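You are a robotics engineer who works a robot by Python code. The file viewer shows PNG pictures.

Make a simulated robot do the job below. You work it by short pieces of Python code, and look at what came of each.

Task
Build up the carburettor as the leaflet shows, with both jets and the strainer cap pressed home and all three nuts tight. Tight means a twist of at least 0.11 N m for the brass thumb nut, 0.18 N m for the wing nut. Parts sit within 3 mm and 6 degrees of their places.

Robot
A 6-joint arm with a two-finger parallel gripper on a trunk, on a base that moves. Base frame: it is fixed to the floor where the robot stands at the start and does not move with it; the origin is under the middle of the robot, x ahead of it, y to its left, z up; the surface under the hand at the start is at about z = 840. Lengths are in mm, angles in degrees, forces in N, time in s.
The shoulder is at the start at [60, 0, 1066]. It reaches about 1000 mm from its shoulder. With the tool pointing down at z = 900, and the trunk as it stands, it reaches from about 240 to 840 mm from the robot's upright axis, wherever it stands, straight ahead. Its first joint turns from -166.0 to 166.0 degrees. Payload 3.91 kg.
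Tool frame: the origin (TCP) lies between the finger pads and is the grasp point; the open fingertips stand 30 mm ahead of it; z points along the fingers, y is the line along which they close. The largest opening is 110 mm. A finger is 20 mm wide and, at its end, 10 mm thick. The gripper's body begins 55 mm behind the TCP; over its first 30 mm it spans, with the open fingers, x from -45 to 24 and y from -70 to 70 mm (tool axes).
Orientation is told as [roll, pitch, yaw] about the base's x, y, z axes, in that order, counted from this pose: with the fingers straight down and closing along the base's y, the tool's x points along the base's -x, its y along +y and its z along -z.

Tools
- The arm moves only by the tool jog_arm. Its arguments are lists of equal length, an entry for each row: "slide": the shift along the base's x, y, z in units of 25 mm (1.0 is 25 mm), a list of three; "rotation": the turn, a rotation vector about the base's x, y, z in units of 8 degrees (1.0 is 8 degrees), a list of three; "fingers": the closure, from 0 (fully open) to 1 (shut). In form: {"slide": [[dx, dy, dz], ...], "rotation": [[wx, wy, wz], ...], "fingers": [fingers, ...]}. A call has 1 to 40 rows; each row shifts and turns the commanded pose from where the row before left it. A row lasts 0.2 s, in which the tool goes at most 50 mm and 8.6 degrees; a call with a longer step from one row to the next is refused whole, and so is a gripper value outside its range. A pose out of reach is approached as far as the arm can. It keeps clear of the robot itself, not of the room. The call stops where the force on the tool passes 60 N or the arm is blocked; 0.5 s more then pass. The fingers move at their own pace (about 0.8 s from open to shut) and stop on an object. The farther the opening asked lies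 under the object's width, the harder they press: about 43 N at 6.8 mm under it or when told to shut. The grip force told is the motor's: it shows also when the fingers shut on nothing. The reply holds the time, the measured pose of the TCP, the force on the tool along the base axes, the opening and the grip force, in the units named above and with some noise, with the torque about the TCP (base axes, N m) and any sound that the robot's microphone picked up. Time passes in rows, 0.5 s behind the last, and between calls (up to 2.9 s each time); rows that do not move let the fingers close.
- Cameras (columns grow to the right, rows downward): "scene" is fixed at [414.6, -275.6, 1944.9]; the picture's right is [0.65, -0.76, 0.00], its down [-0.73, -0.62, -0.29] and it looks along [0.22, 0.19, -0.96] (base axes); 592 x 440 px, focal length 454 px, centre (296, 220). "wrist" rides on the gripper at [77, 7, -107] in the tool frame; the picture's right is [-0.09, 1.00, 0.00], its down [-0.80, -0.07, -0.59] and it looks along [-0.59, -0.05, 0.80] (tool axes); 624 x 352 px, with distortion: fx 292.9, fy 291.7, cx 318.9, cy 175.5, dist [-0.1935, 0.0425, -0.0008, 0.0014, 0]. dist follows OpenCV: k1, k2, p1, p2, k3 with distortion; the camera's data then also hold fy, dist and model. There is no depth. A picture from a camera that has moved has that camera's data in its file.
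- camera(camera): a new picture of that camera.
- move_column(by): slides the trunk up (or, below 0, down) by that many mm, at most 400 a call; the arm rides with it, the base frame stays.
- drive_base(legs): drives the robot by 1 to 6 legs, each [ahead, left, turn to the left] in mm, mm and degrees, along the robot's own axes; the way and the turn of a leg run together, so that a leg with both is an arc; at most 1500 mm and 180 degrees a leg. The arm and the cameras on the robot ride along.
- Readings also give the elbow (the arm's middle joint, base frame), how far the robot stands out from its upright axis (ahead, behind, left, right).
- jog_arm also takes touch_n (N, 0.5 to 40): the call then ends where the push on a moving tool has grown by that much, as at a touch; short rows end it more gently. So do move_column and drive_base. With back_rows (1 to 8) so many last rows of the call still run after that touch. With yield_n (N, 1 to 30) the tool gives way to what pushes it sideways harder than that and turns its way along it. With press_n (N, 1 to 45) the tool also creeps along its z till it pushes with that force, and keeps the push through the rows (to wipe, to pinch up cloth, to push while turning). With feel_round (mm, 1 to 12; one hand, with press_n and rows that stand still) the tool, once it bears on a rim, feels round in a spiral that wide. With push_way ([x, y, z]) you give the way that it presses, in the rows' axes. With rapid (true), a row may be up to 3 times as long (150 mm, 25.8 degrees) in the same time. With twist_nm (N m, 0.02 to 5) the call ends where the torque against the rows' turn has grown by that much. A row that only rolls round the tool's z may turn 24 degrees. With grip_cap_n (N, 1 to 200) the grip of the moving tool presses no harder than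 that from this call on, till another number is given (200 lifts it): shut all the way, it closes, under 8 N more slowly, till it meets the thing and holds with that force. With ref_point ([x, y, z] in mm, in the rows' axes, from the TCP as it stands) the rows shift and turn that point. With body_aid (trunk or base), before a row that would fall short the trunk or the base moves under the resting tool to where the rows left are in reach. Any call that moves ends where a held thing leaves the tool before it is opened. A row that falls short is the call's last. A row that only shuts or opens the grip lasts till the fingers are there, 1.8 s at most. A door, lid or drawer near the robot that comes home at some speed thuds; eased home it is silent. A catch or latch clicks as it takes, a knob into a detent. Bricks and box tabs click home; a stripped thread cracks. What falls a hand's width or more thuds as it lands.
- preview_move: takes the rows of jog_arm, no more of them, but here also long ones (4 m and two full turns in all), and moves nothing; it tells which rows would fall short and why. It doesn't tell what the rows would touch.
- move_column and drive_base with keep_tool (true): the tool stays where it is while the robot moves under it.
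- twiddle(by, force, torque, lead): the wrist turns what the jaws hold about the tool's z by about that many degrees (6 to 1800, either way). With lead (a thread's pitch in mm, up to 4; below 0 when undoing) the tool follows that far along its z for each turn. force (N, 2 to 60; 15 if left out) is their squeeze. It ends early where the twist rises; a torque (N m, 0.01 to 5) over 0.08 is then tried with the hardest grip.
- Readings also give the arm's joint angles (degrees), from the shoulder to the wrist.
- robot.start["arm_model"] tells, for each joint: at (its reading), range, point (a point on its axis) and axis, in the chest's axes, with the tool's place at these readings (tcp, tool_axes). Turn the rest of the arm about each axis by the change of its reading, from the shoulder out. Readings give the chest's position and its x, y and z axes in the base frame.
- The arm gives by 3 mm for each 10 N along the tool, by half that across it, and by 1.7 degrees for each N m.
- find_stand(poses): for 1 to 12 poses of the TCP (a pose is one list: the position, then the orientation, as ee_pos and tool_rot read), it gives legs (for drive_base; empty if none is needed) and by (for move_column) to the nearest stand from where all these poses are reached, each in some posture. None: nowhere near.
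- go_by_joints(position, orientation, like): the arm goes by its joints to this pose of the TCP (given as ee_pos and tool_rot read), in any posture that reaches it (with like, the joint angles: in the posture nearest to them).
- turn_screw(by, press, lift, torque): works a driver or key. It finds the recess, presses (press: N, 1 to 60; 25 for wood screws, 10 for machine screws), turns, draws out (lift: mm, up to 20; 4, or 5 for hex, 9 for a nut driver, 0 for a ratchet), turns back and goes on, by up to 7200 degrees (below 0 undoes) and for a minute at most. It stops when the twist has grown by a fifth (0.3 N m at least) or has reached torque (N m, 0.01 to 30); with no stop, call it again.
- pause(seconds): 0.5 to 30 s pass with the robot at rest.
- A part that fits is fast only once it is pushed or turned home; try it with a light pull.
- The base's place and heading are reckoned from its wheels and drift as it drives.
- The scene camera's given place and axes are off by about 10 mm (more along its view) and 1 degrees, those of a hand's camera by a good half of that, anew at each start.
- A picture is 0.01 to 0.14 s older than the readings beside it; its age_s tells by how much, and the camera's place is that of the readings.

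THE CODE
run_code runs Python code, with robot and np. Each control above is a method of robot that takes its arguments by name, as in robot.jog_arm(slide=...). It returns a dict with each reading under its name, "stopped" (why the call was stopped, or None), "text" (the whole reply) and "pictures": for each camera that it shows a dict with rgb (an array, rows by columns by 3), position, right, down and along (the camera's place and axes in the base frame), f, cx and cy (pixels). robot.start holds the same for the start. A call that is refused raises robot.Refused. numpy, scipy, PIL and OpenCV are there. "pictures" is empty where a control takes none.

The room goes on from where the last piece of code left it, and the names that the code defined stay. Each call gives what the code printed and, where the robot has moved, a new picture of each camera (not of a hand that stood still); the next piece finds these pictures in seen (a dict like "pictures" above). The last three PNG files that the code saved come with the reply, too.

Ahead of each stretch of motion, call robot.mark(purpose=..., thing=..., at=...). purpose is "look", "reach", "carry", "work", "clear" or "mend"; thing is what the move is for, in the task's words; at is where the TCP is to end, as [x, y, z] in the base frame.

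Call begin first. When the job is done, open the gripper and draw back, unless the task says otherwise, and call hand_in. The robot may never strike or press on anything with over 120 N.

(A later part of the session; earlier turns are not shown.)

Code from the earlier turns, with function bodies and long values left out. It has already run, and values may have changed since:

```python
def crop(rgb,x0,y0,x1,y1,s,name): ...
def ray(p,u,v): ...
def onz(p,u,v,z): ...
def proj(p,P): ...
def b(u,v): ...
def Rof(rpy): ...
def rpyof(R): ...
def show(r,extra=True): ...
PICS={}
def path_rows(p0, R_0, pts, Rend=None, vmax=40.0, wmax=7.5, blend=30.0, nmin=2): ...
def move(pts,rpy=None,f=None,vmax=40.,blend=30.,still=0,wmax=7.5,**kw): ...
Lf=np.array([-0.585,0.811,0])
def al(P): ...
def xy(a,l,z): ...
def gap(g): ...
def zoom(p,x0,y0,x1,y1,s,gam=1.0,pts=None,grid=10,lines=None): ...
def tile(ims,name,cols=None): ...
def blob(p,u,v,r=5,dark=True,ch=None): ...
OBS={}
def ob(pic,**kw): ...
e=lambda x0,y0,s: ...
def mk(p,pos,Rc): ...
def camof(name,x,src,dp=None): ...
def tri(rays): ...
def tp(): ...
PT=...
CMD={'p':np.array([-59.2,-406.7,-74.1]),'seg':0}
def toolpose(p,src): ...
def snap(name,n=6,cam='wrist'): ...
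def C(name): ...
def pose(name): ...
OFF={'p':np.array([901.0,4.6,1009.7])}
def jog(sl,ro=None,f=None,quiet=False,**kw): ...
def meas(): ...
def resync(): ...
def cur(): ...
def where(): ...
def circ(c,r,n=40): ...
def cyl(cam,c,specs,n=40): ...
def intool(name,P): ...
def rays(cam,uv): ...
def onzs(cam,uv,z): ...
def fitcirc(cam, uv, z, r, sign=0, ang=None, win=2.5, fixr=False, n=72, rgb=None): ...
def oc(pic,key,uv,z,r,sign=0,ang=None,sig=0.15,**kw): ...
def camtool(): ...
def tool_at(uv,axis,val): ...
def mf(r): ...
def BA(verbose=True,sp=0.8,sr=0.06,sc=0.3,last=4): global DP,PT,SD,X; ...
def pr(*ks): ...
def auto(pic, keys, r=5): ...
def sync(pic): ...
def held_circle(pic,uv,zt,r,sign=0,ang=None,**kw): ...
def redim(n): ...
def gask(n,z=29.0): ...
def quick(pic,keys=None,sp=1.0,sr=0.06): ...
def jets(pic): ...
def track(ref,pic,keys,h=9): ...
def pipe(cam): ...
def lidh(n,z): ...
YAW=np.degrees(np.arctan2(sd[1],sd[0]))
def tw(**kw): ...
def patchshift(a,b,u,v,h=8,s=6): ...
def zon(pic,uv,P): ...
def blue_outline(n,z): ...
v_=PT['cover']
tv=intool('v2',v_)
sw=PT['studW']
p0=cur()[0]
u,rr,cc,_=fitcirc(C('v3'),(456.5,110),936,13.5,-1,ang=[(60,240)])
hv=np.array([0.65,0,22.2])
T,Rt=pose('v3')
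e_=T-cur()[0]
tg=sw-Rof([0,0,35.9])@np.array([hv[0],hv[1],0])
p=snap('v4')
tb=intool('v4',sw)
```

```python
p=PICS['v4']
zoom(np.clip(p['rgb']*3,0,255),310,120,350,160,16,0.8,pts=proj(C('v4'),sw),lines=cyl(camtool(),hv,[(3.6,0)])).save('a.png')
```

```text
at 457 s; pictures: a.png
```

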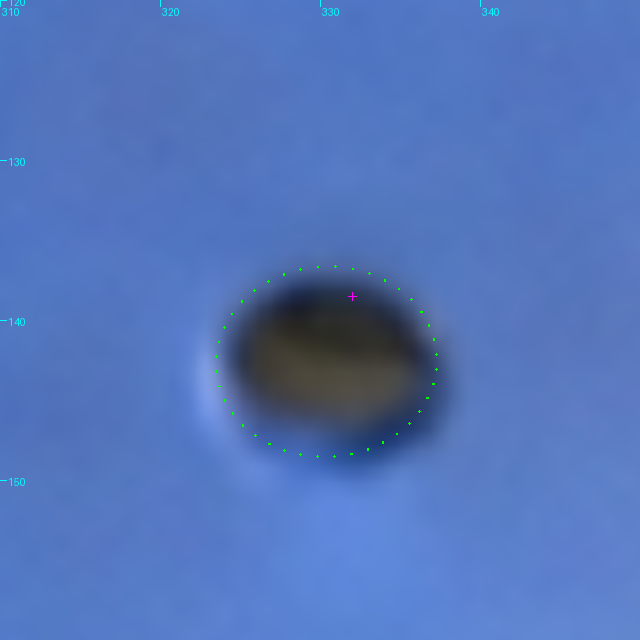

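```python
r=jog([Lf*0.6+[0,0,-0.6]]+[[0,0,-1.1]]*4+[[0,0,-1.8]]*4+[[0,0,-1.2]]*6,touch_n=4)
where(); p=snap('v5'); p['contact']=True; oc('v5','nutN',proj(C('v5'),PT['nutN'])[0],935.1,2.6,1,win=4); track('v4','v5',['boltL','boltR']); quick('v5'); tb=intool('v5',sw); print(tb)
zoom(p,220,20,540,220,4.5,0.6).save('a.png')
```

```text
{'clock': 460.9, 'ee_pos': [931.6, 9.5, 945.3], 'tool_rot': [-0.1, 0.0, 35.8], 'contact_force': [-0.2, 0.3, 0.7], 'torque': [0.0, 0.01, -0.02], 'finger_gap': 81.5, 'finger_force': 21.3} stopped: stopped in row 15: the force on the tool changed by as much as was asked; the commanded pose now lies on the row's line, as far along as the tool got
   | joints allow a turn about the tool's z of: [160.0, -170.0]
   | stopped in row 15: the force on the tool changed by as much as was asked; the commanded pose now lies on the row's line, as far along as the tool got
meas [931.55   9.97 944.3 ] [-0.08 -0.04 35.75] cmd [931.55   9.97 944.3 ] [-0.08 -0.04 35.75]
v5 nutN [503.42  79.73] r 2.63 [856.83  54.21 935.1 ]
boltL 0.87 [-0.33 -2.  ]
boltR 0.95 [-1.33 -2.67]
quick v5 [ 0.43  0.98 -0.26  0.01 -0.04  0.04] [931.98  10.95 944.05] {'nutN': [0.02, -0.08], 'boltL': [-0.41, 0.66], 'boltR': [0.31, 1.34]}
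[ 0.52  0.12 11.34]
at 461 s; pictures: scene, wrist, a.png
```

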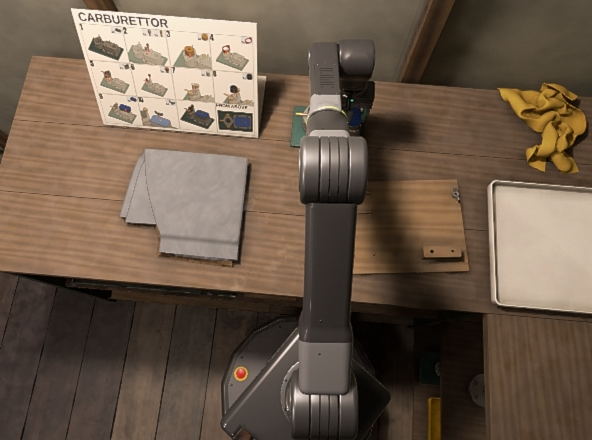

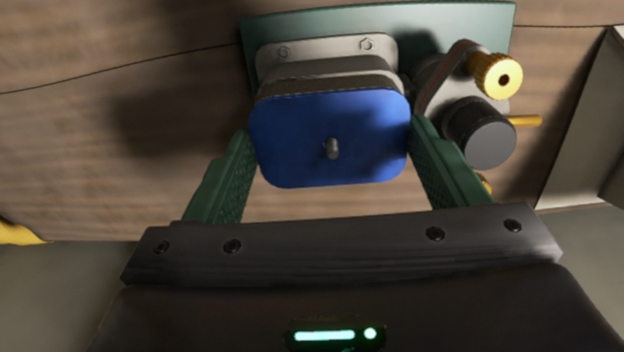

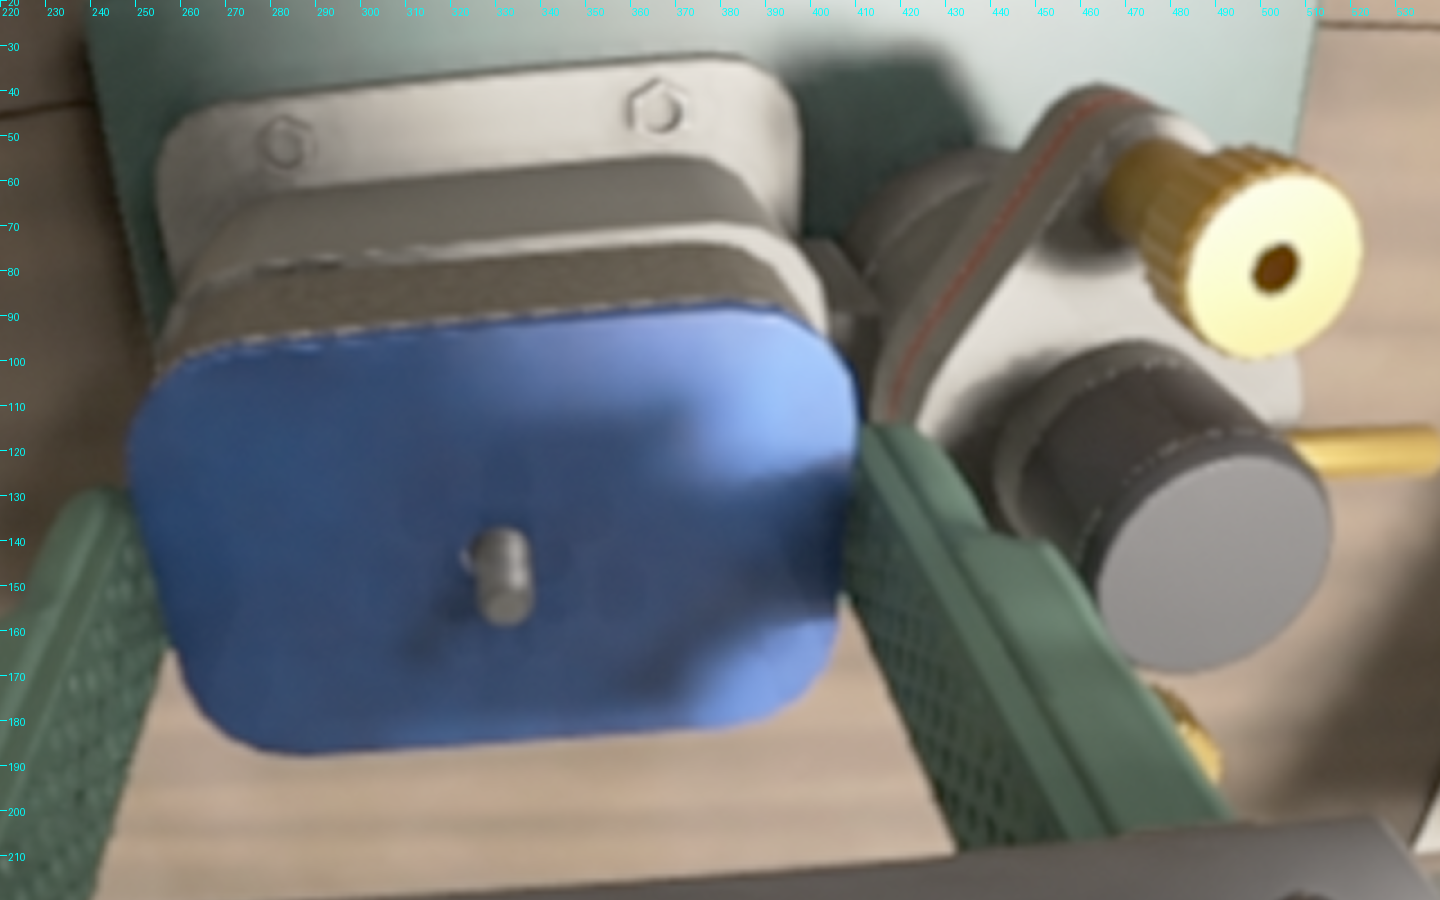

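```python
tile([zoom(PICS[n],*(lambda u:(int(u[0])-32,int(u[1])-34,int(u[0])+32,int(u[1])+36))(OBS[(n,'wing')]),9,0.6,pts=[OBS[(n,'wing')]]) for n in('s1','s2','k1','k2','v1','tray1')],'a.png',3)
```

```text
at 461 s; pictures: a.png
```

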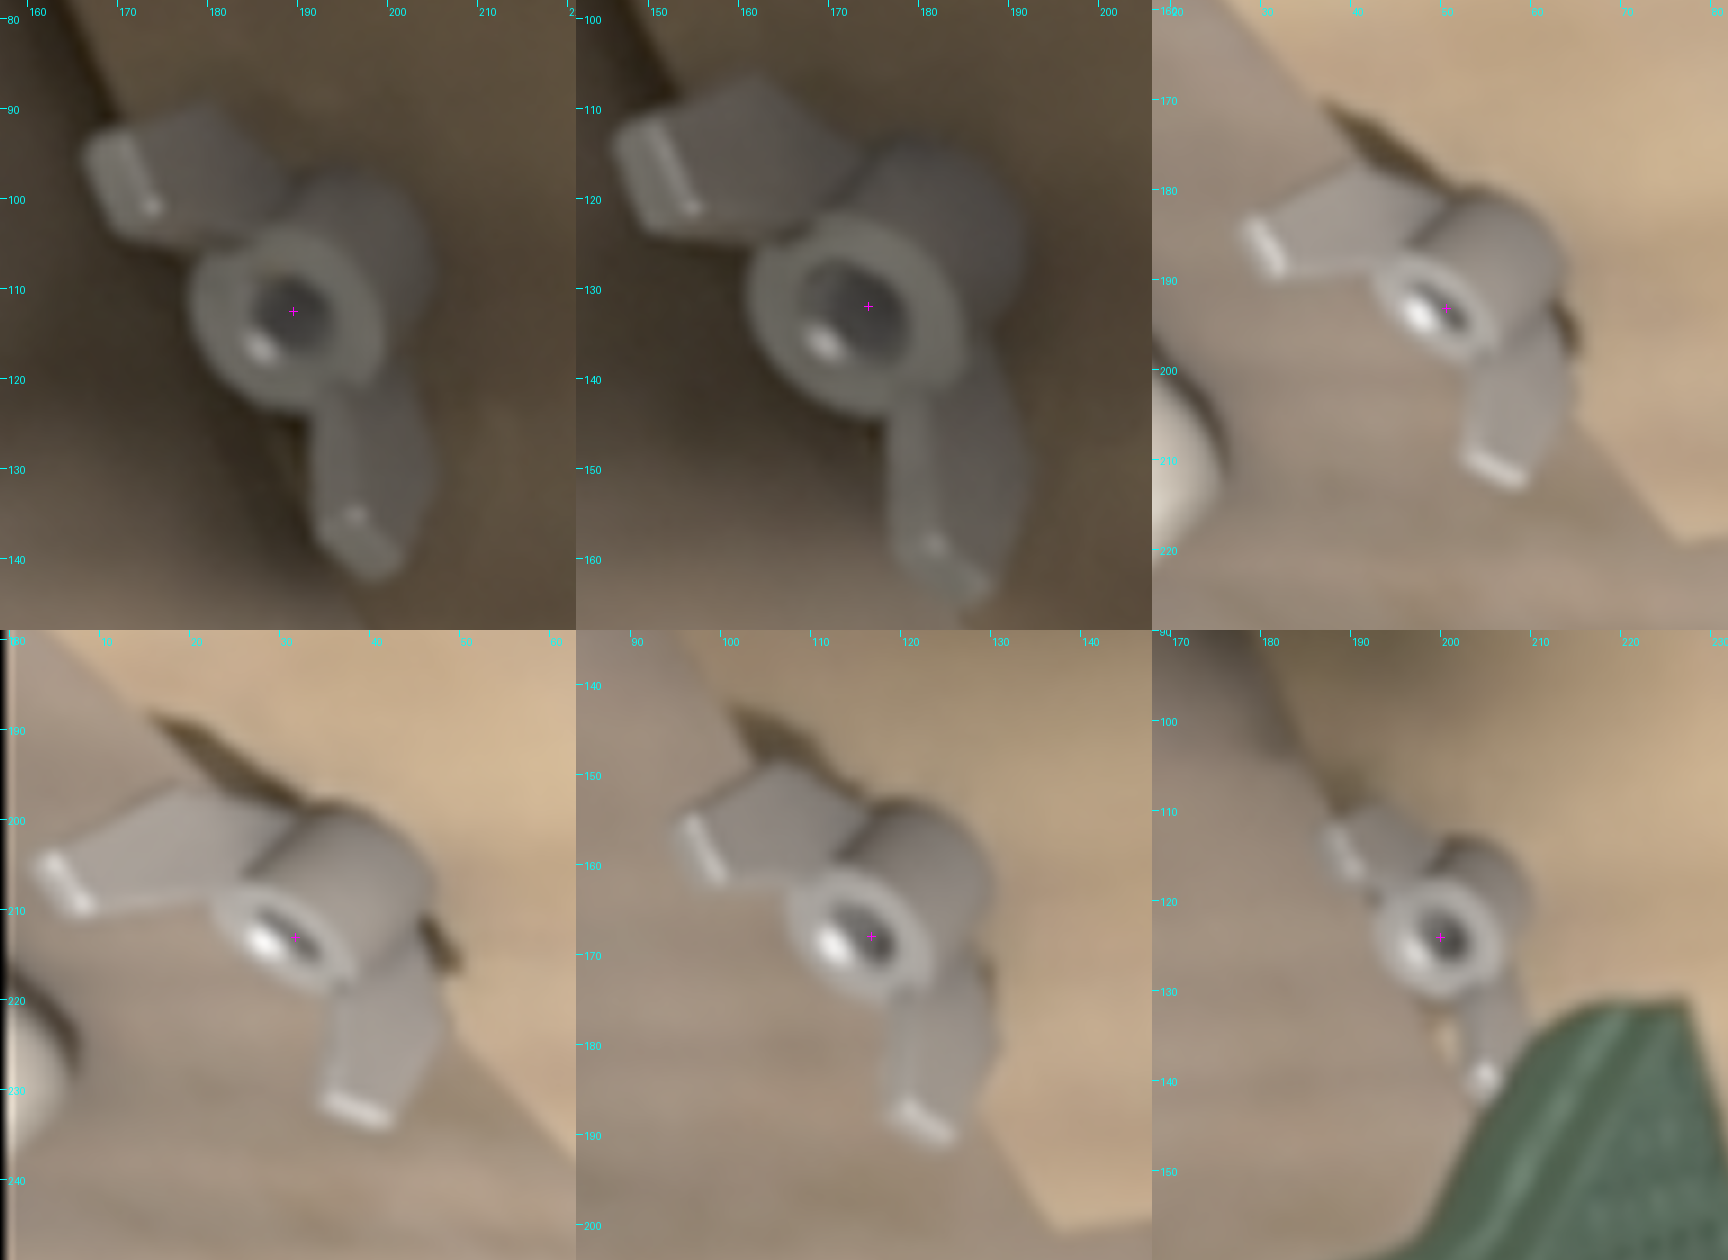

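```python
W={'hub':dict(s1=(188.6,113.8),s2=(173,133.2),k1=(49.2,193.2),k2=(29.8,213.2),v1=(115.3,167.7),tray1=(199.9,124.1)),
   'wN':dict(s1=(170.3,98.2),s2=(150.6,117.2),k1=(30.3,186.2),k2=(5.3,207),v1=(97.8,158.3),tray1=(189,114.8)),
   'wF':dict(s1=(197,138.8),s2=(183.3,161.5),k1=(56,211),k2=(37.3,232.3),v1=(122.3,188.8))}
WP={}
for k,o in W.items():
    rs=[ray(C(n),*uv) for n,uv in o.items()]; P_=tri(rs); WP[k]=P_; print(k,P_,[np.round(proj(C(n),P_)[0]-uv,1).tolist() for n,uv in o.items()])
dw=WP['wF']-WP['wN']; WY=np.degrees(np.arctan2(dw[1],dw[0])); print(WY,np.linalg.norm(dw),(WP['wF']+WP['wN'])/2)
u=np.array([np.cos(np.radians(WY)),np.sin(np.radians(WY)),0]); h=WP['hub']
def prof(cam): return [proj(cam,[h+u*s+[0,0,z] for s in(-20,-15,15,20) for z in(-8,-4,0,4,8)])]
tile([zoom(PICS[n],*(lambda u:(int(u[0])-32,int(u[1])-34,int(u[0])+32,int(u[1])+36))(OBS[(n,'wing')]),11,0.6,lines=cyl(C(n),h,[(7.5,0),(3,0),(7.5,-12)])+prof(C(n))) for n in('s2','k2')],'a.png',2)
```

```text
hub [ 970.31 -326.03  863.82] [[-0.3, -0.8], [0.1, -0.9], [0.1, 0.3], [0.4, 0.3], [0.2, 0.6], [-0.3, 0.0]]
wN [ 960.58 -338.1   871.86] [[0.1, -0.6], [0.8, -0.7], [-0.0, 0.4], [0.7, 0.3], [-0.1, 0.4], [-0.8, -0.2]]
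wF [ 979.91 -313.77  872.28] [[-0.4, -0.7], [-0.3, -0.9], [-0.3, 0.4], [0.8, 0.4], [0.2, 0.3]]
51.5275713006531 31.07657114747498 [ 970.25 -325.93  872.07]
at 461 s; pictures: a.png
```

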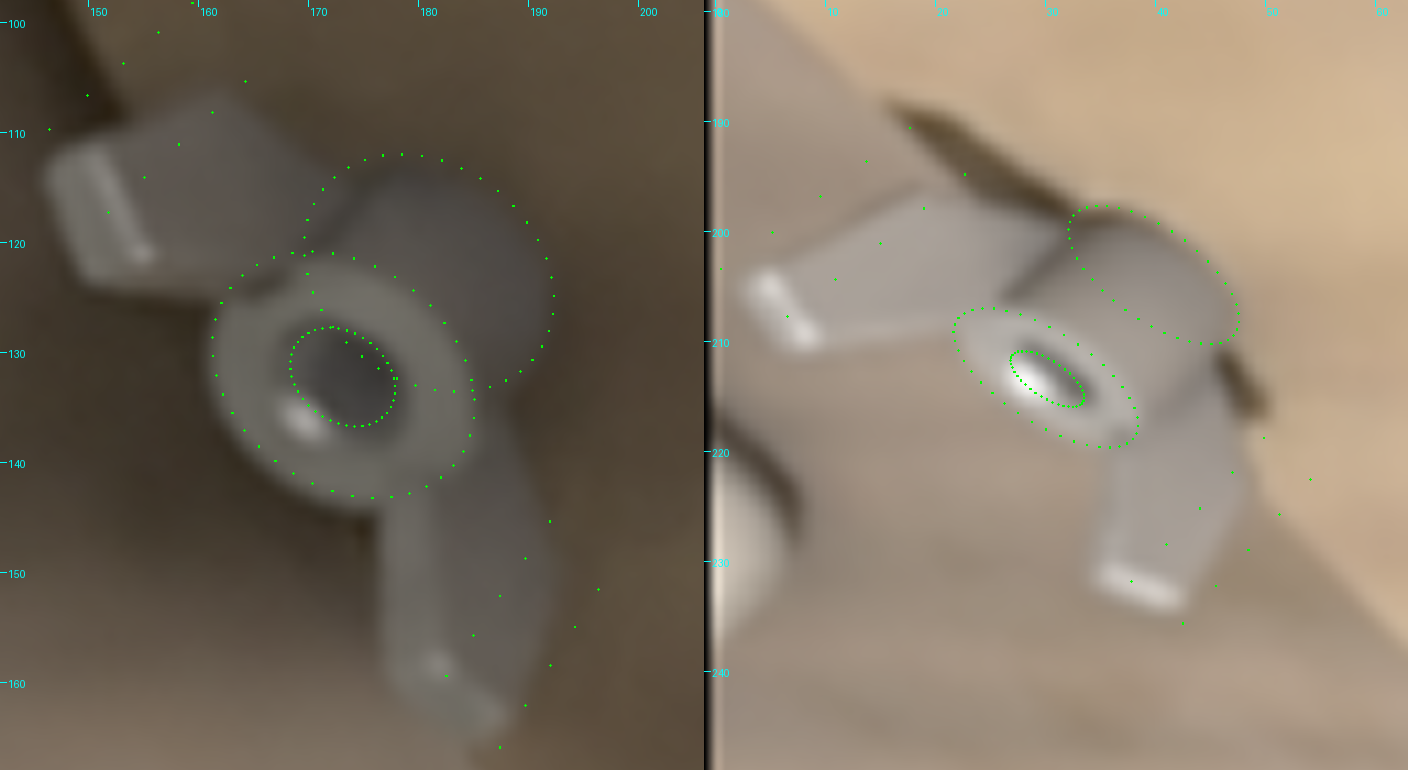

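```python
robot.mark(purpose='clear',thing='cover',at=[931.6,10.5,980])
r=jog([[0,0,0]],f=gap(90),quiet=True)
r=move([[931.6,10.3,980]],[0,0,35.8],vmax=20,quiet=True)
p=snap('v6'); where(); T,Rt=meas(); OFF['p']=OFF['p']+0.6*(T-cur()[0]); CMD['R']=Rt
robot.mark(purpose='reach',thing='wing nut',at=[h[0],h[1],886])
r=move([[934,-15,990],[h[0],h[1],960],[h[0],h[1],915]],[0,0,WY],f=gap(28),blend=40)
where(); p=snap('w1')
tile([zoom(PICS['v6'],230,20,500,200,4,0.7),zoom(p,280,70,380,170,7,0.6,pts=proj(C('w1'),list(WP.values())))],'a.png')
```

```text
meas [932.07  10.05 980.05] [ 0.04  0.04 35.74] cmd [931.6  10.3 980. ] [ 0.   0.  35.8]
{'clock': 465.4, 'ee_pos': [967.3, -328.5, 915.7], 'tool_rot': [0.3, 0.3, 51.7], 'contact_force': [0.8, -0.9, -0.2], 'torque': [-0.02, 0.01, -0.02], 'finger_gap': 37.6, 'finger_force': 0.0} stopped: None
   | joints allow a turn about the tool's z of: [210.0, -130.0]
meas [ 967.99 -328.12  915.23] [ 0.25  0.3  51.69] cmd [ 970.31 -326.03  915.  ] [ 0.    0.   51.53]
at 465 s; pictures: scene, wrist
```

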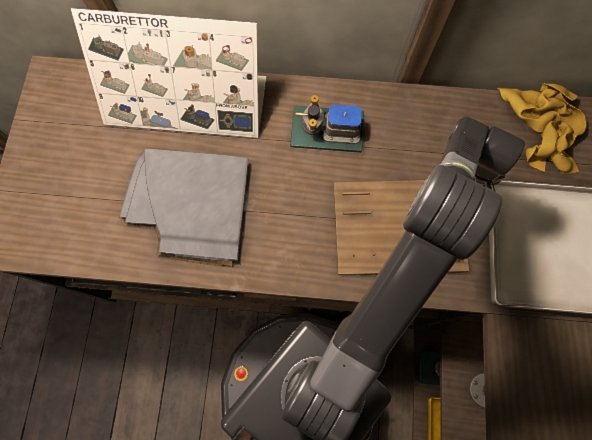

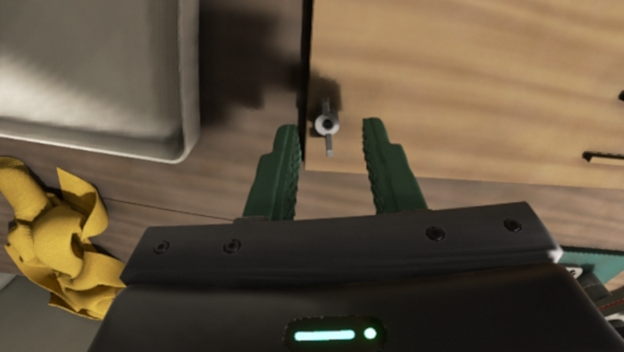

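```python
w1=PICS['w1']
tile([zoom(PICS['v6'],230,20,470,200,4,0.7),zoom(w1,290,80,370,170,9,0.6,pts=proj(C('w1'),list(WP.values())))],'a.png')
u_,rr,cc,pts=fitcirc(C('w1'),(327.5,124),863.6,7.5,-1,ang=[(120,240),(300,60)]); print(u_,rr,cc,intool('w1',cc))
```

```text
[326.75 124.4 ] 7.541153754026091 [ 971.07 -326.85  863.6 ] [-3.18 -1.84 51.61]
at 465 s; pictures: a.png
```

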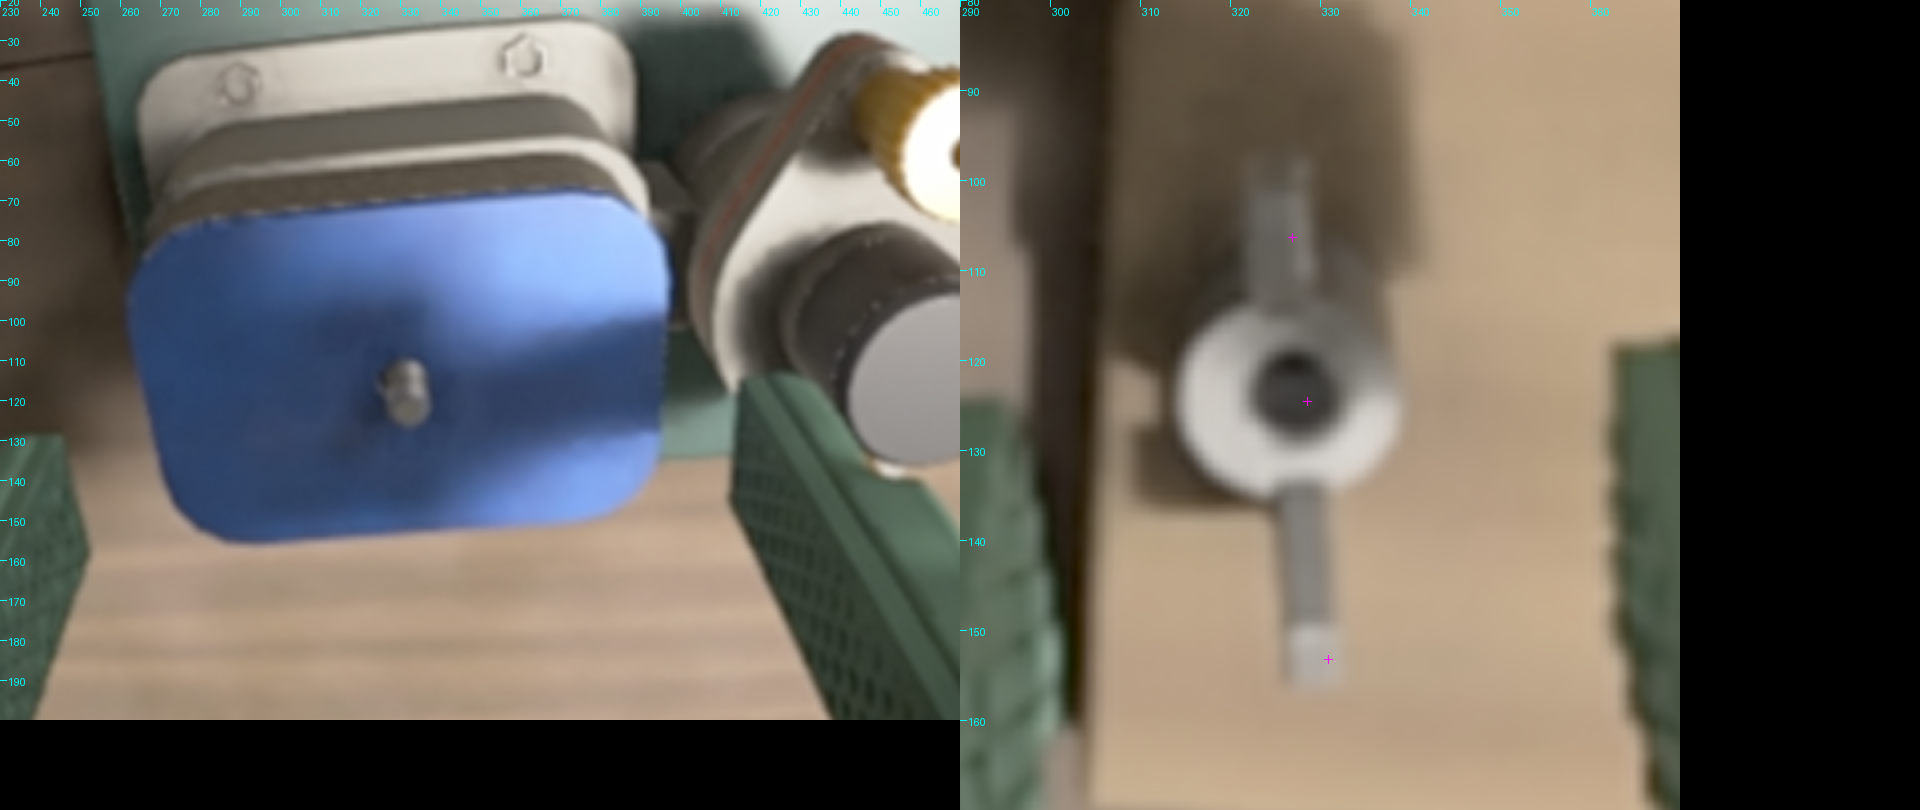

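```python
T,Rt=pose('w1'); CMD['R']=Rt; p0=cur()[0]
d=Rt@np.array([-3.18,-1.84,0])*0.85; d[2]=0
r=move([p0+d+[0,0,-10],p0+d+[0,0,-29]],[0,0,WY],vmax=8,blend=4,touch_n=4)
p=snap('w2')
u_,rr,cc,pts=fitcirc(C('w2'),(330.5,143),863.6,7.5,-1,ang=[(120,240),(300,60)],win=5); print(u_,rr,cc,intool('w2',cc),pose('w2')[0])
zoom(p,290,90,370,190,9,0.55,lines=[pts]).save('a.png')
```

```text
{'clock': 467.5, 'ee_pos': [973.0, -326.1, 886.2], 'tool_rot': [-0.2, 0.1, 51.7], 'contact_force': [0.6, -0.3, 0.1], 'torque': [-0.02, -0.01, 0.0], 'finger_gap': 27.8, 'finger_force': 0.1} stopped: None
   | joints allow a turn about the tool's z of: [210.0, -130.0]
[332.92 141.14] 7.525404620416554 [ 970.78 -326.45  863.6 ] [ 1.87  1.38 21.48] [ 972.99 -325.77  885.08]
at 468 s; pictures: scene, wrist, a.png
```

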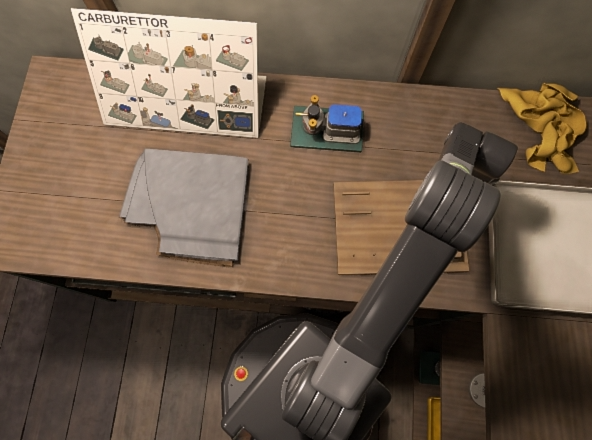

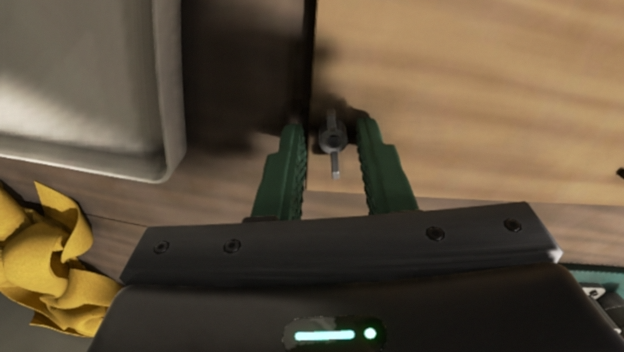

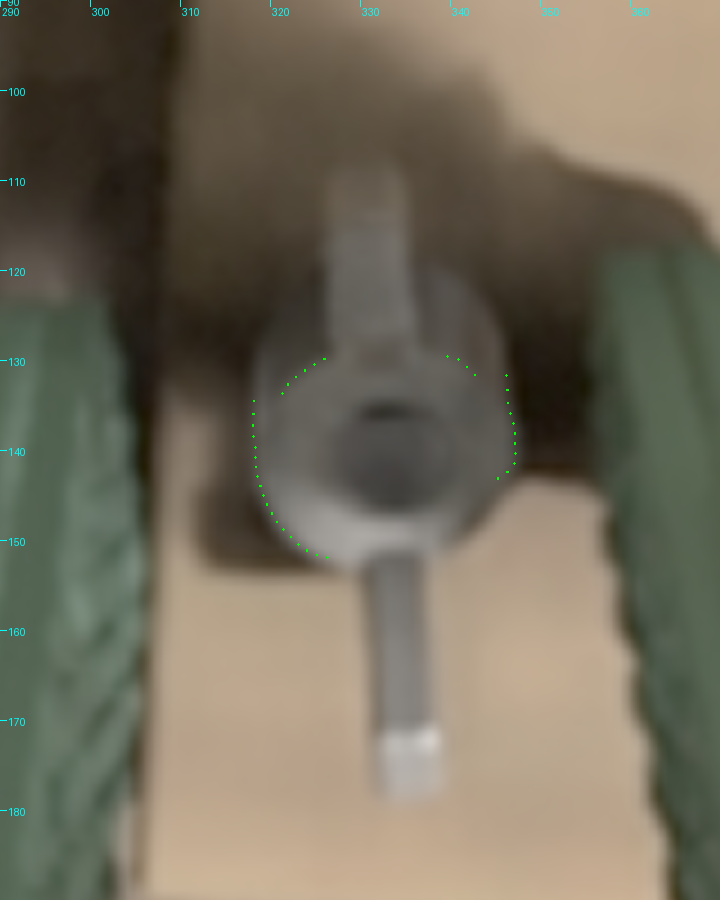

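```python
T,Rt=pose('w2'); d=Rt@np.array([1.87,1.38,0])*0.65+[0,0,0.6]
r=jog([d,[0,0,0],[0,0,0]],f=[gap(28),gap(28),1],grip_cap_n=20)
p=snap('w3'); p['contact']=True; print(pose('w3')[0])
T,Rt=meas(); OFF['p']=OFF['p']+0.6*(T-cur()[0])
sw=PT['studW']
robot.mark(purpose='carry',thing='wing nut',at=[sw[0],sw[1],960])
p0=cur()[0]
r=move([p0+[0,0,85],[sw[0]+5,sw[1]-40,992],[sw[0],sw[1]-1,990],[sw[0],sw[1]-1,974]],[0,0,56],blend=28)
where(); p=snap('w4')
tile([zoom(PICS['w3'],290,90,370,190,7,0.55),zoom(p,270,20,520,200,4,0.6,pts=proj(C('w4'),[PT[k] for k in('nutN','nutF','boltR','boltL','studW')]))],'a.png')
```

```text
{'clock': 469.2, 'ee_pos': [972.7, -325.9, 886.6], 'tool_rot': [0.0, -0.2, 51.7], 'contact_force': [-0.4, 0.7, 0.7], 'torque': [-0.03, -0.02, 0.0], 'finger_gap': 14.1, 'finger_force': 17.0} stopped: None
   | mean force: [-0.03, 0.27, 0.17]
   | joints allow a turn about the tool's z of: [210.0, -130.0]
[ 972.13 -325.7   885.47]
{'clock': 472.2, 'ee_pos': [932.2, 10.9, 974.1], 'tool_rot': [-0.1, -0.2, 56.3], 'contact_force': [0.5, -0.1, 0.4], 'torque': [0.0, -0.04, 0.02], 'finger_gap': 14.1, 'finger_force': 17.0} stopped: None
   | joints allow a turn about the tool's z of: [180.0, -150.0]
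meas [933.57  10.44 973.09] [-0.12 -0.2  56.26] cmd [931.51   9.73 974.  ] [ 0.  0. 56.]
at 472 s; pictures: scene, wrist, a.png
```

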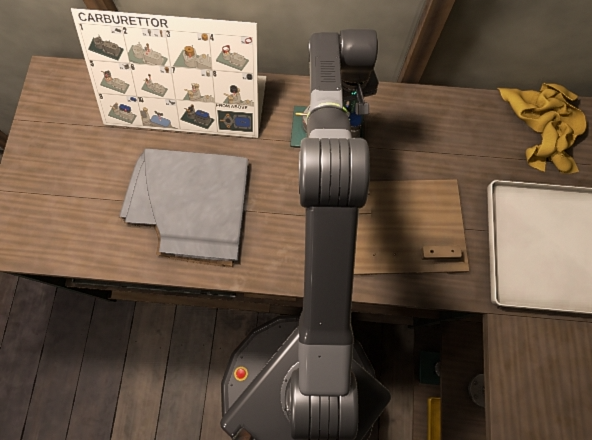

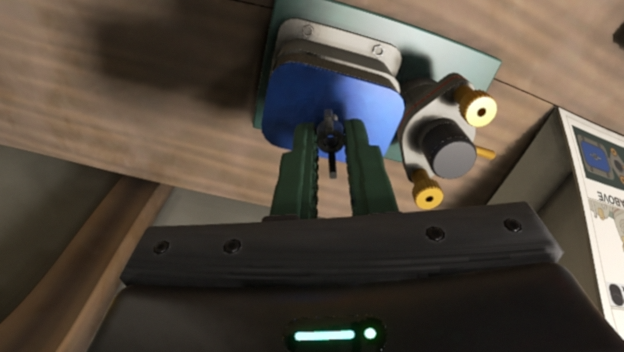

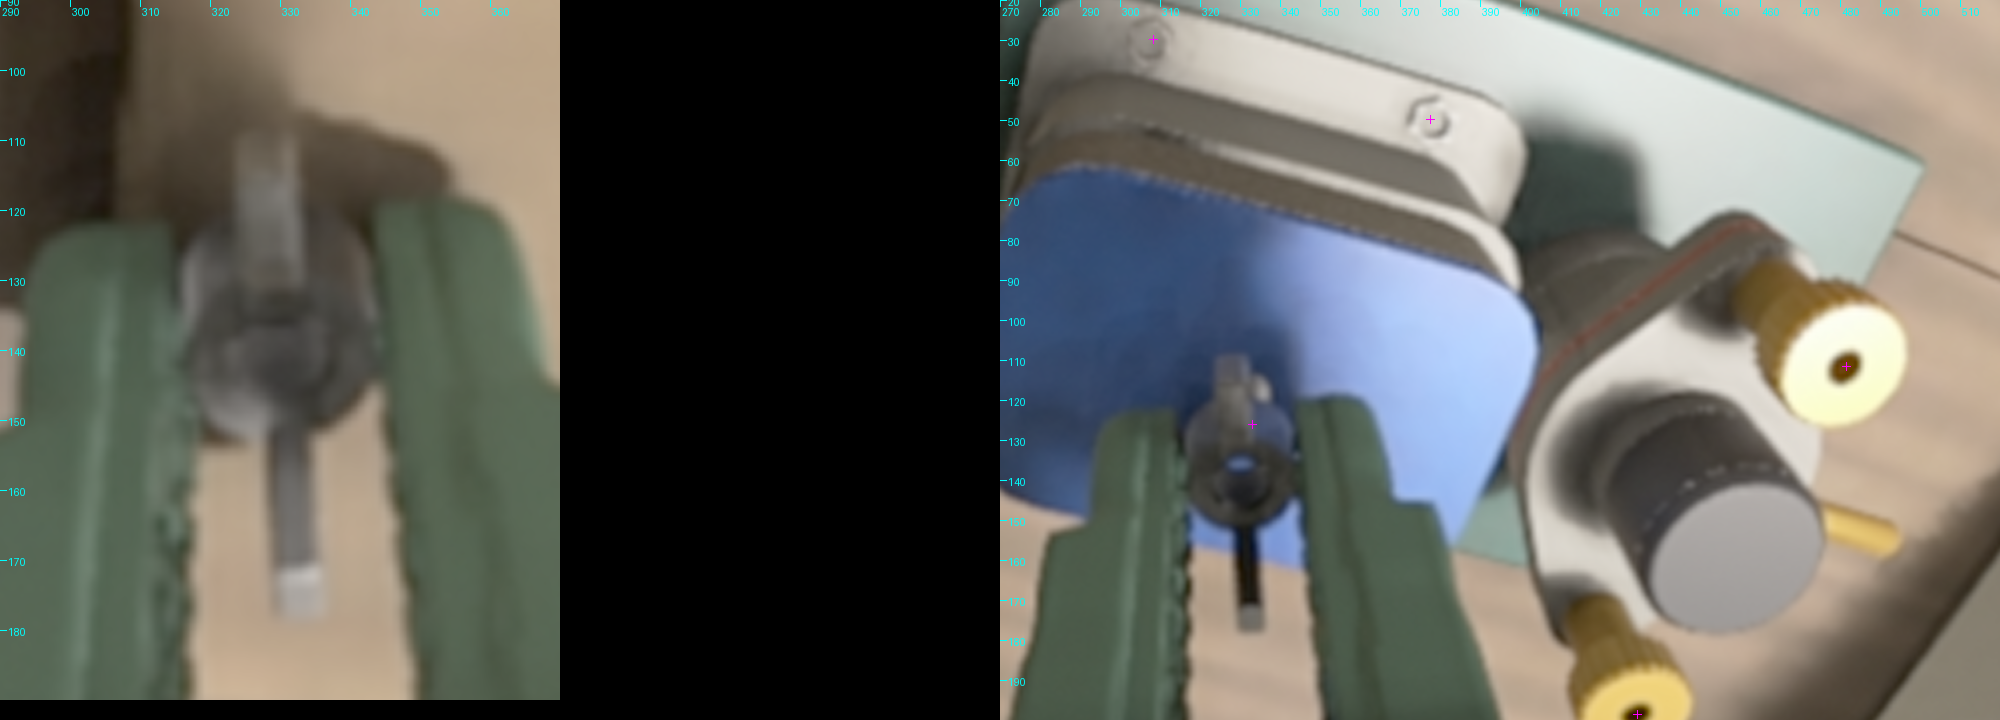

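```python
w4=PICS['w4']; v6=PICS['v6']
oc('v6','nutN',(472,58.5),935.1,2.6,1,win=3); oc('v6','studW',(332,121.5),932.7,2.6,0,ang=[(190,350)],sig=.25); oc('v5','studW',(332.4,154.3),932.7,2.6,0,ang=[(190,350)],sig=.25)
oc('w4','nutN',(481.2,111.5),935.1,2.6,1); oc('w4','nutF',(429,198.5),935.1,2.6,1,sig=.25); ob('w4',boltR=(307.5,30),boltL=(377,49.6))
for n in('v4','v5'): OBS.pop((n,'boltR'),None); OBS.pop((n,'boltL'),None)
ob('v5',boltR=(283.3,51.3),boltL=(365.5,43.7)); ob('v6',boltR=(289.7,41),boltL=(360.5,34.3))
for n in('s3','s4','k4'): OBS.pop((n,'nutN'),None)
BA(last=3,verbose=False); pr('studW','nutN','nutF'); sw=PT['studW']
ts=intool('w4',sw); print(ts)
hw,pts=held_circle('w4',(330,141),21.9,7.5,0,ang=[(195,255),(285,345)],fixr=True)
zoom(w4,305,100,355,165,14,0.5,lines=cyl(camtool(),hw,[(7.5,0),(3.6,0),(7.5,12)])+cyl(C('w4'),sw,[(3,-10.4)])).save('a.png')
```

```text
v6 nutN [472.15  58.35] r 2.59 [856.63  55.39 935.1 ]
v6 studW [332.47 122.1 ] r 2.74 [930.86  11.42 932.7 ]
v5 studW [332.5  154.63] r 2.42 [931.54  11.51 932.7 ]
w4 nutN [481.12 111.84] r 2.54 [857.6   54.87 935.1 ]
w4 nutF [429.06 198.62] r 2.44 [912.77  94.83 935.1 ]
cost 284.5 mount [ 0.59 -4.26 -3.81  0.56  0.1   0.67] sd [0.28 0.2  0.38 0.06 0.08 0.06] scene [ 4.59 -0.4   4.64 -0.27  0.65  0.49 -0.49]
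studW [930.71  10.9  934.  ] [0.35 0.22 0.57] [ 761.18 -535.63]
nutN [857.27  54.9  935.23] [0.2  0.2  0.44] [ 727.36 -456.98]
nutF [912.52  94.77 935.3 ] [0.23 0.22 0.42] [ 795.5  -456.96]
[ 0.98  2.5  39.48]
held w4 [ 2.09 -0.03 21.9 ] r 7.5
at 472 s; pictures: a.png
```

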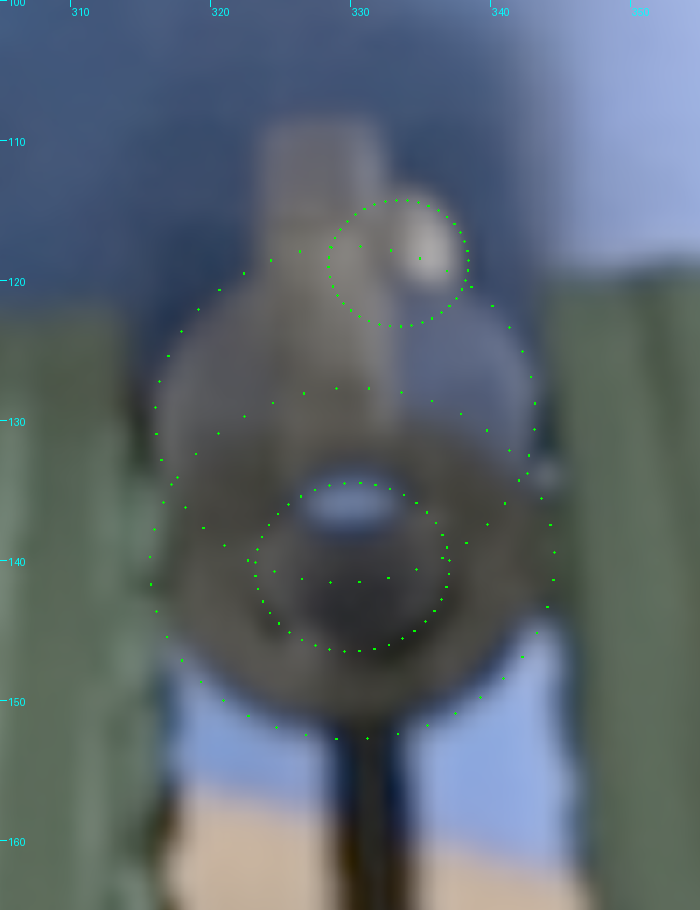

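```python
T,Rt=pose('w4'); sync('w4'); CMD['R']=Rt
d=Rt@np.array([ts[0]-2.05,ts[1],0])*0.8+[0,0,-3]
r=jog([d*.5,d*.5],quiet=True)
def wfix(n):
    snap(n); oc(n,'nutN',proj(C(n),PT['nutN'])[0],935.2,2.55,1,win=4); oc(n,'nutF',proj(C(n),PT['nutF'])[0],935.2,2.5,1,win=4,sig=.25); quick(n); t_=intool(n,sw); print('stud in tool',t_); return t_
ts=wfix('w5')
zoom(PICS['w5'],305,100,355,165,14,0.5,lines=cyl(camtool(),hw,[(3.6,0)])+cyl(C('w5'),sw,[(3,-11.5)])).save('a.png')
```

```text
w5 nutN [479.24 113.6 ] r 2.52 [857.16  55.06 935.2 ]
w5 nutF [426.81 200.69] r 2.37 [912.28  94.8  935.2 ]
quick w5 [ 0.18 -0.36  0.33  0.   -0.    0.  ] [931.44  11.38 971.56] {'nutN': [-0.01, -0.03], 'nutF': [0.02, 0.09]}
stud in tool [ 0.93  0.44 37.55]
at 473 s; pictures: scene, wrist, a.png
```

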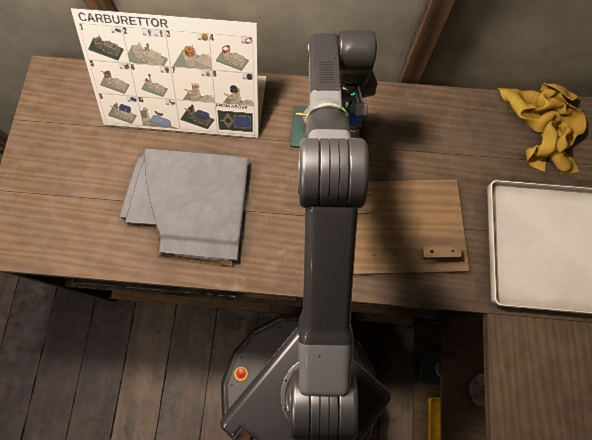

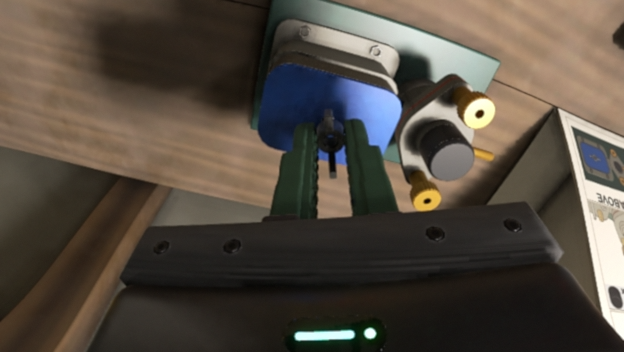

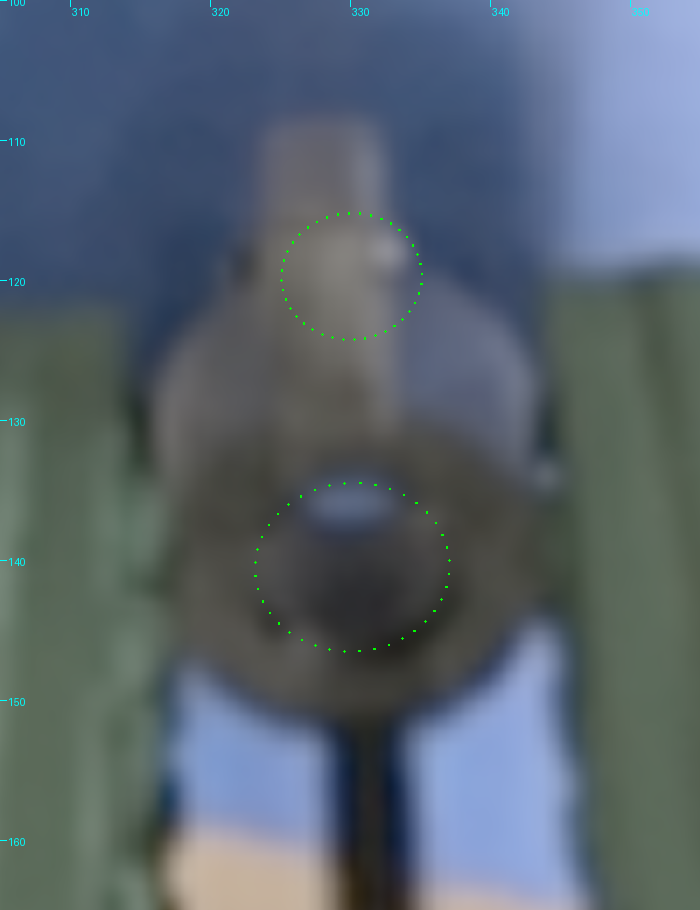

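```python
T,Rt=pose('w5'); d=Rt@np.array([-1.0,0.3,0]); d[2]=0
r=jog([d*.7+[0,0,-0.7],d*.3+[0,0,-1]]+[[0,0,-1.0]]*14,touch_n=4)
ts=wfix('w6'); PICS['w6']['contact']=True
held_circle('w6',(330,141),21.9,7.5,0,ang=[(195,255),(285,345)],fixr=True)
zoom(PICS['w6'],305,100,355,165,14,0.5).save('a.png')
```

```text
{'clock': 474.7, 'ee_pos': [931.5, 11.7, 971.2], 'tool_rot': [-0.1, -0.2, 56.3], 'contact_force': [-0.2, -1.9, 0.0], 'torque': [-0.05, 0.0, 0.03], 'finger_gap': 14.1, 'finger_force': 16.8} stopped: stopped in row 6: the force on the tool changed by as much as was asked; the commanded pose now lies on the row's line, as far along as the tool got
   | joints allow a turn about the tool's z of: [180.0, -150.0]
   | stopped in row 6: the force on the tool changed by as much as was asked; the commanded pose now lies on the row's line, as far along as the tool got
w6 nutN [480.5 114.7] r 2.53 [857.44  55.91 935.2 ]
w6 nutF [427.24 202.76] r 2.44 [913.04  96.1  935.2 ]
quick w6 [-0.32 -0.42 -0.77 -0.   -0.    0.  ] [931.31  12.   969.09] {'nutN': [-0.01, 0.0], 'nutF': [0.02, -0.05]}
stud in tool [ 1.38 -0.02 35.08]
held w6 [ 2.05 -0.08 21.9 ] r 7.5
at 475 s; pictures: scene, wrist, a.png
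```

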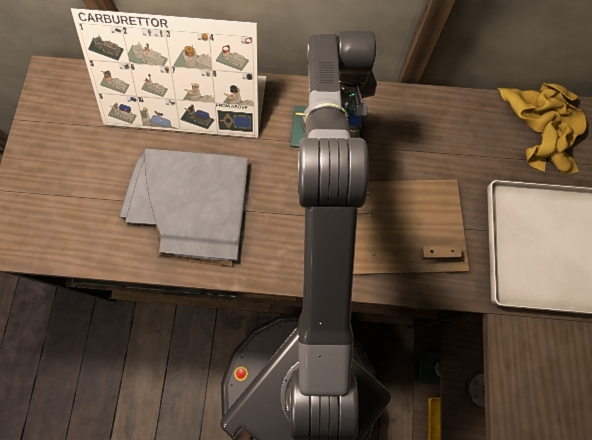

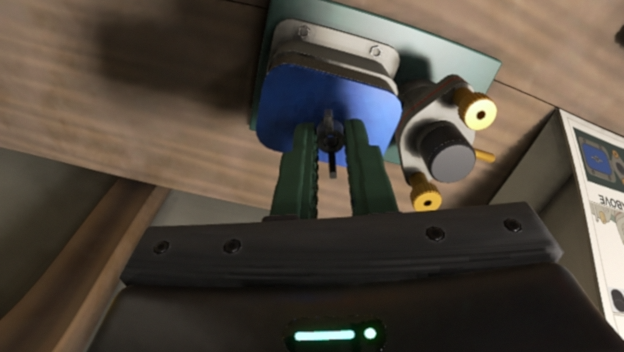

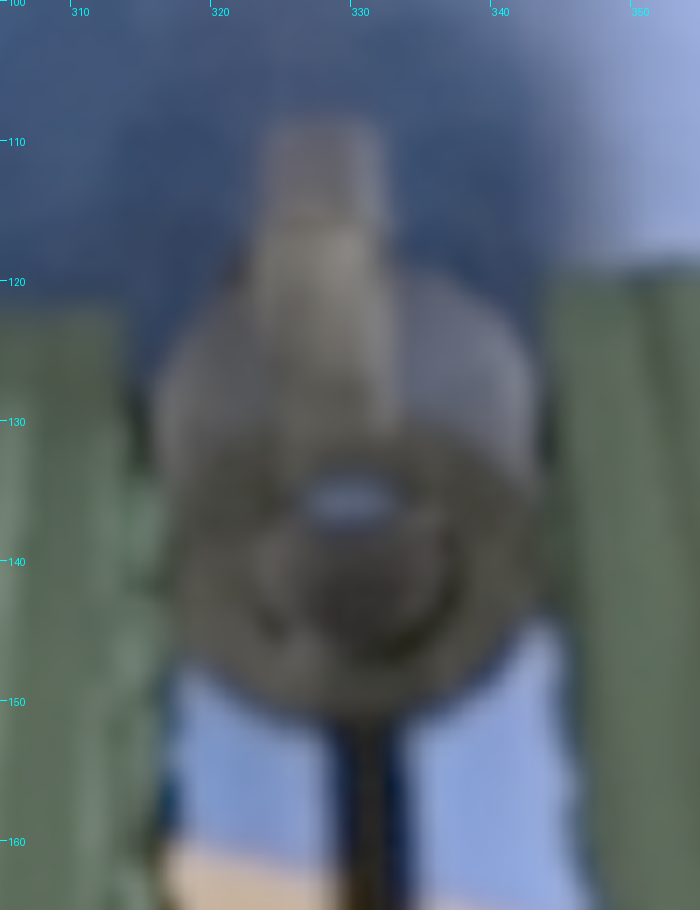

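```python
T,Rt=pose('w6'); d=Rt@np.array([0.7,0,0]); d[2]=0
r=jog([d,[0,0,-0.3]]+[[0,0,-0.9]]*13,touch_n=4)
ts=wfix('w7'); PICS['w7']['contact']=True
held_circle('w7',(330,141),21.9,7.5,0,ang=[(195,255),(285,345)],fixr=True)
zoom(PICS['w7'],305,100,355,165,14,0.5).save('a.png')
```

```text
{'clock': 476.3, 'ee_pos': [931.1, 11.6, 971.2], 'tool_rot': [-0.2, -0.2, 56.3], 'contact_force': [0.6, -2.1, 1.2], 'torque': [-0.05, -0.03, -0.01], 'finger_gap': 14.1, 'finger_force': 17.2} stopped: stopped in row 6: the force on the tool changed by as much as was asked; the commanded pose now lies on the row's line, as far along as the tool got
   | joints allow a turn about the tool's z of: [180.0, -150.0]
   | stopped in row 6: the force on the tool changed by as much as was asked; the commanded pose now lies on the row's line, as far along as the tool got
w7 nutN [479.88 115.22] r 2.54 [857.72  55.29 935.2 ]
w7 nutF [426.74 203.25] r 2.45 [913.23  95.58 935.2 ]
quick w7 [-0.56  0.03 -0.6  -0.01  0.01 -0.01] [930.87  12.05 969.21] {'nutN': [0.02, 0.03], 'nutF': [-0.05, -0.12]}
stud in tool [ 1.14 -0.35 35.2 ]
held w7 [ 2.03 -0.1  21.9 ] r 7.5
at 476 s; pictures: scene, wrist, a.png
```

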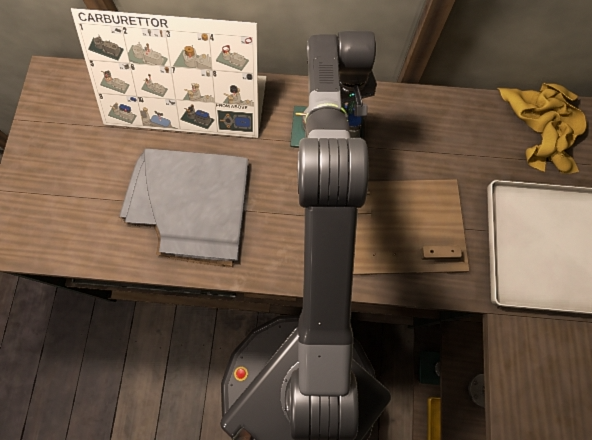

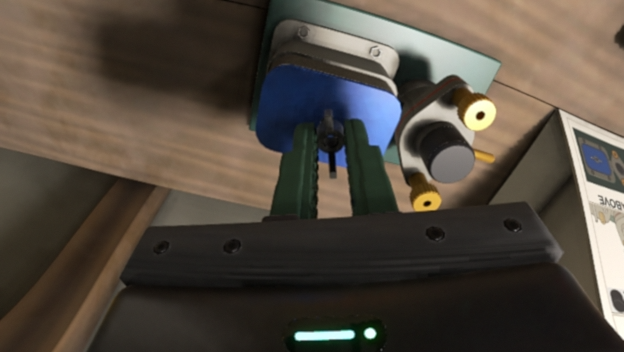

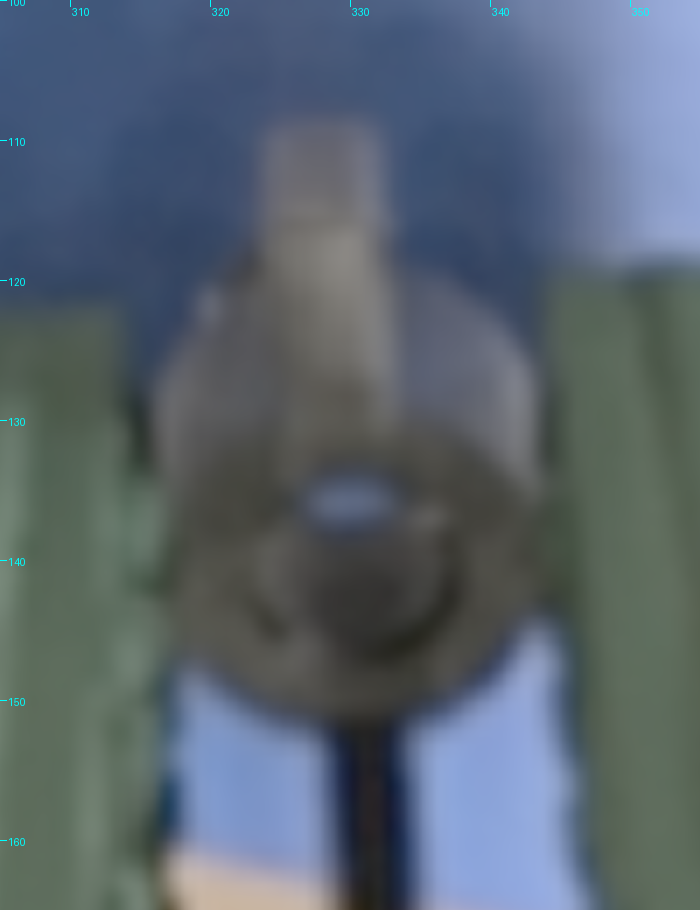

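```python
r=jog(np.zeros((5,3)),press_n=6,feel_round=1.5)
ts=wfix('w8'); PICS['w8']['contact']=True
held_circle('w8',(330,141),21.9,7.5,0,ang=[(195,255),(285,345)],fixr=True)
zoom(PICS['w8'],305,100,355,185,11,0.5).save('a.png')
```

```text
{'clock': 479.4, 'ee_pos': [930.8, 12.2, 963.5], 'tool_rot': [-0.1, -0.2, 56.3], 'contact_force': [-0.9, -1.8, 0.3], 'torque': [-0.02, 0.0, 0.01], 'finger_gap': 14.1, 'finger_force': 16.8} stopped: stopped in row 5: it sank and bears again, or is held from two sides; the commanded pose is now the measured one
   | mean force: [0.9, -1.5, 3.96]
   | joints allow a turn about the tool's z of: [180.0, -150.0]
   | the tool went since the first touch: [1.1, -0.9, -6.7]
   | stopped in row 5: it sank and bears again, or is held from two sides; the commanded pose is now the measured one
w8 nutN [486.42 121.12] r 2.57 [856.61  55.59 935.2 ]
w8 nutF [430.52 210.62] r 2.75 [912.15  95.83 935.2 ]
quick w8 [ 0.52 -0.18 -0.64 -0.01  0.   -0.01] [931.26  11.56 961.8 ] {'nutN': [0.0, 0.02], 'nutF': [-0.04, -0.07]}
stud in tool [ 0.93  0.17 27.8 ]
held w8 [ 1.99 -0.17 21.9 ] r 7.5
at 479 s; pictures: scene, wrist, a.png
```

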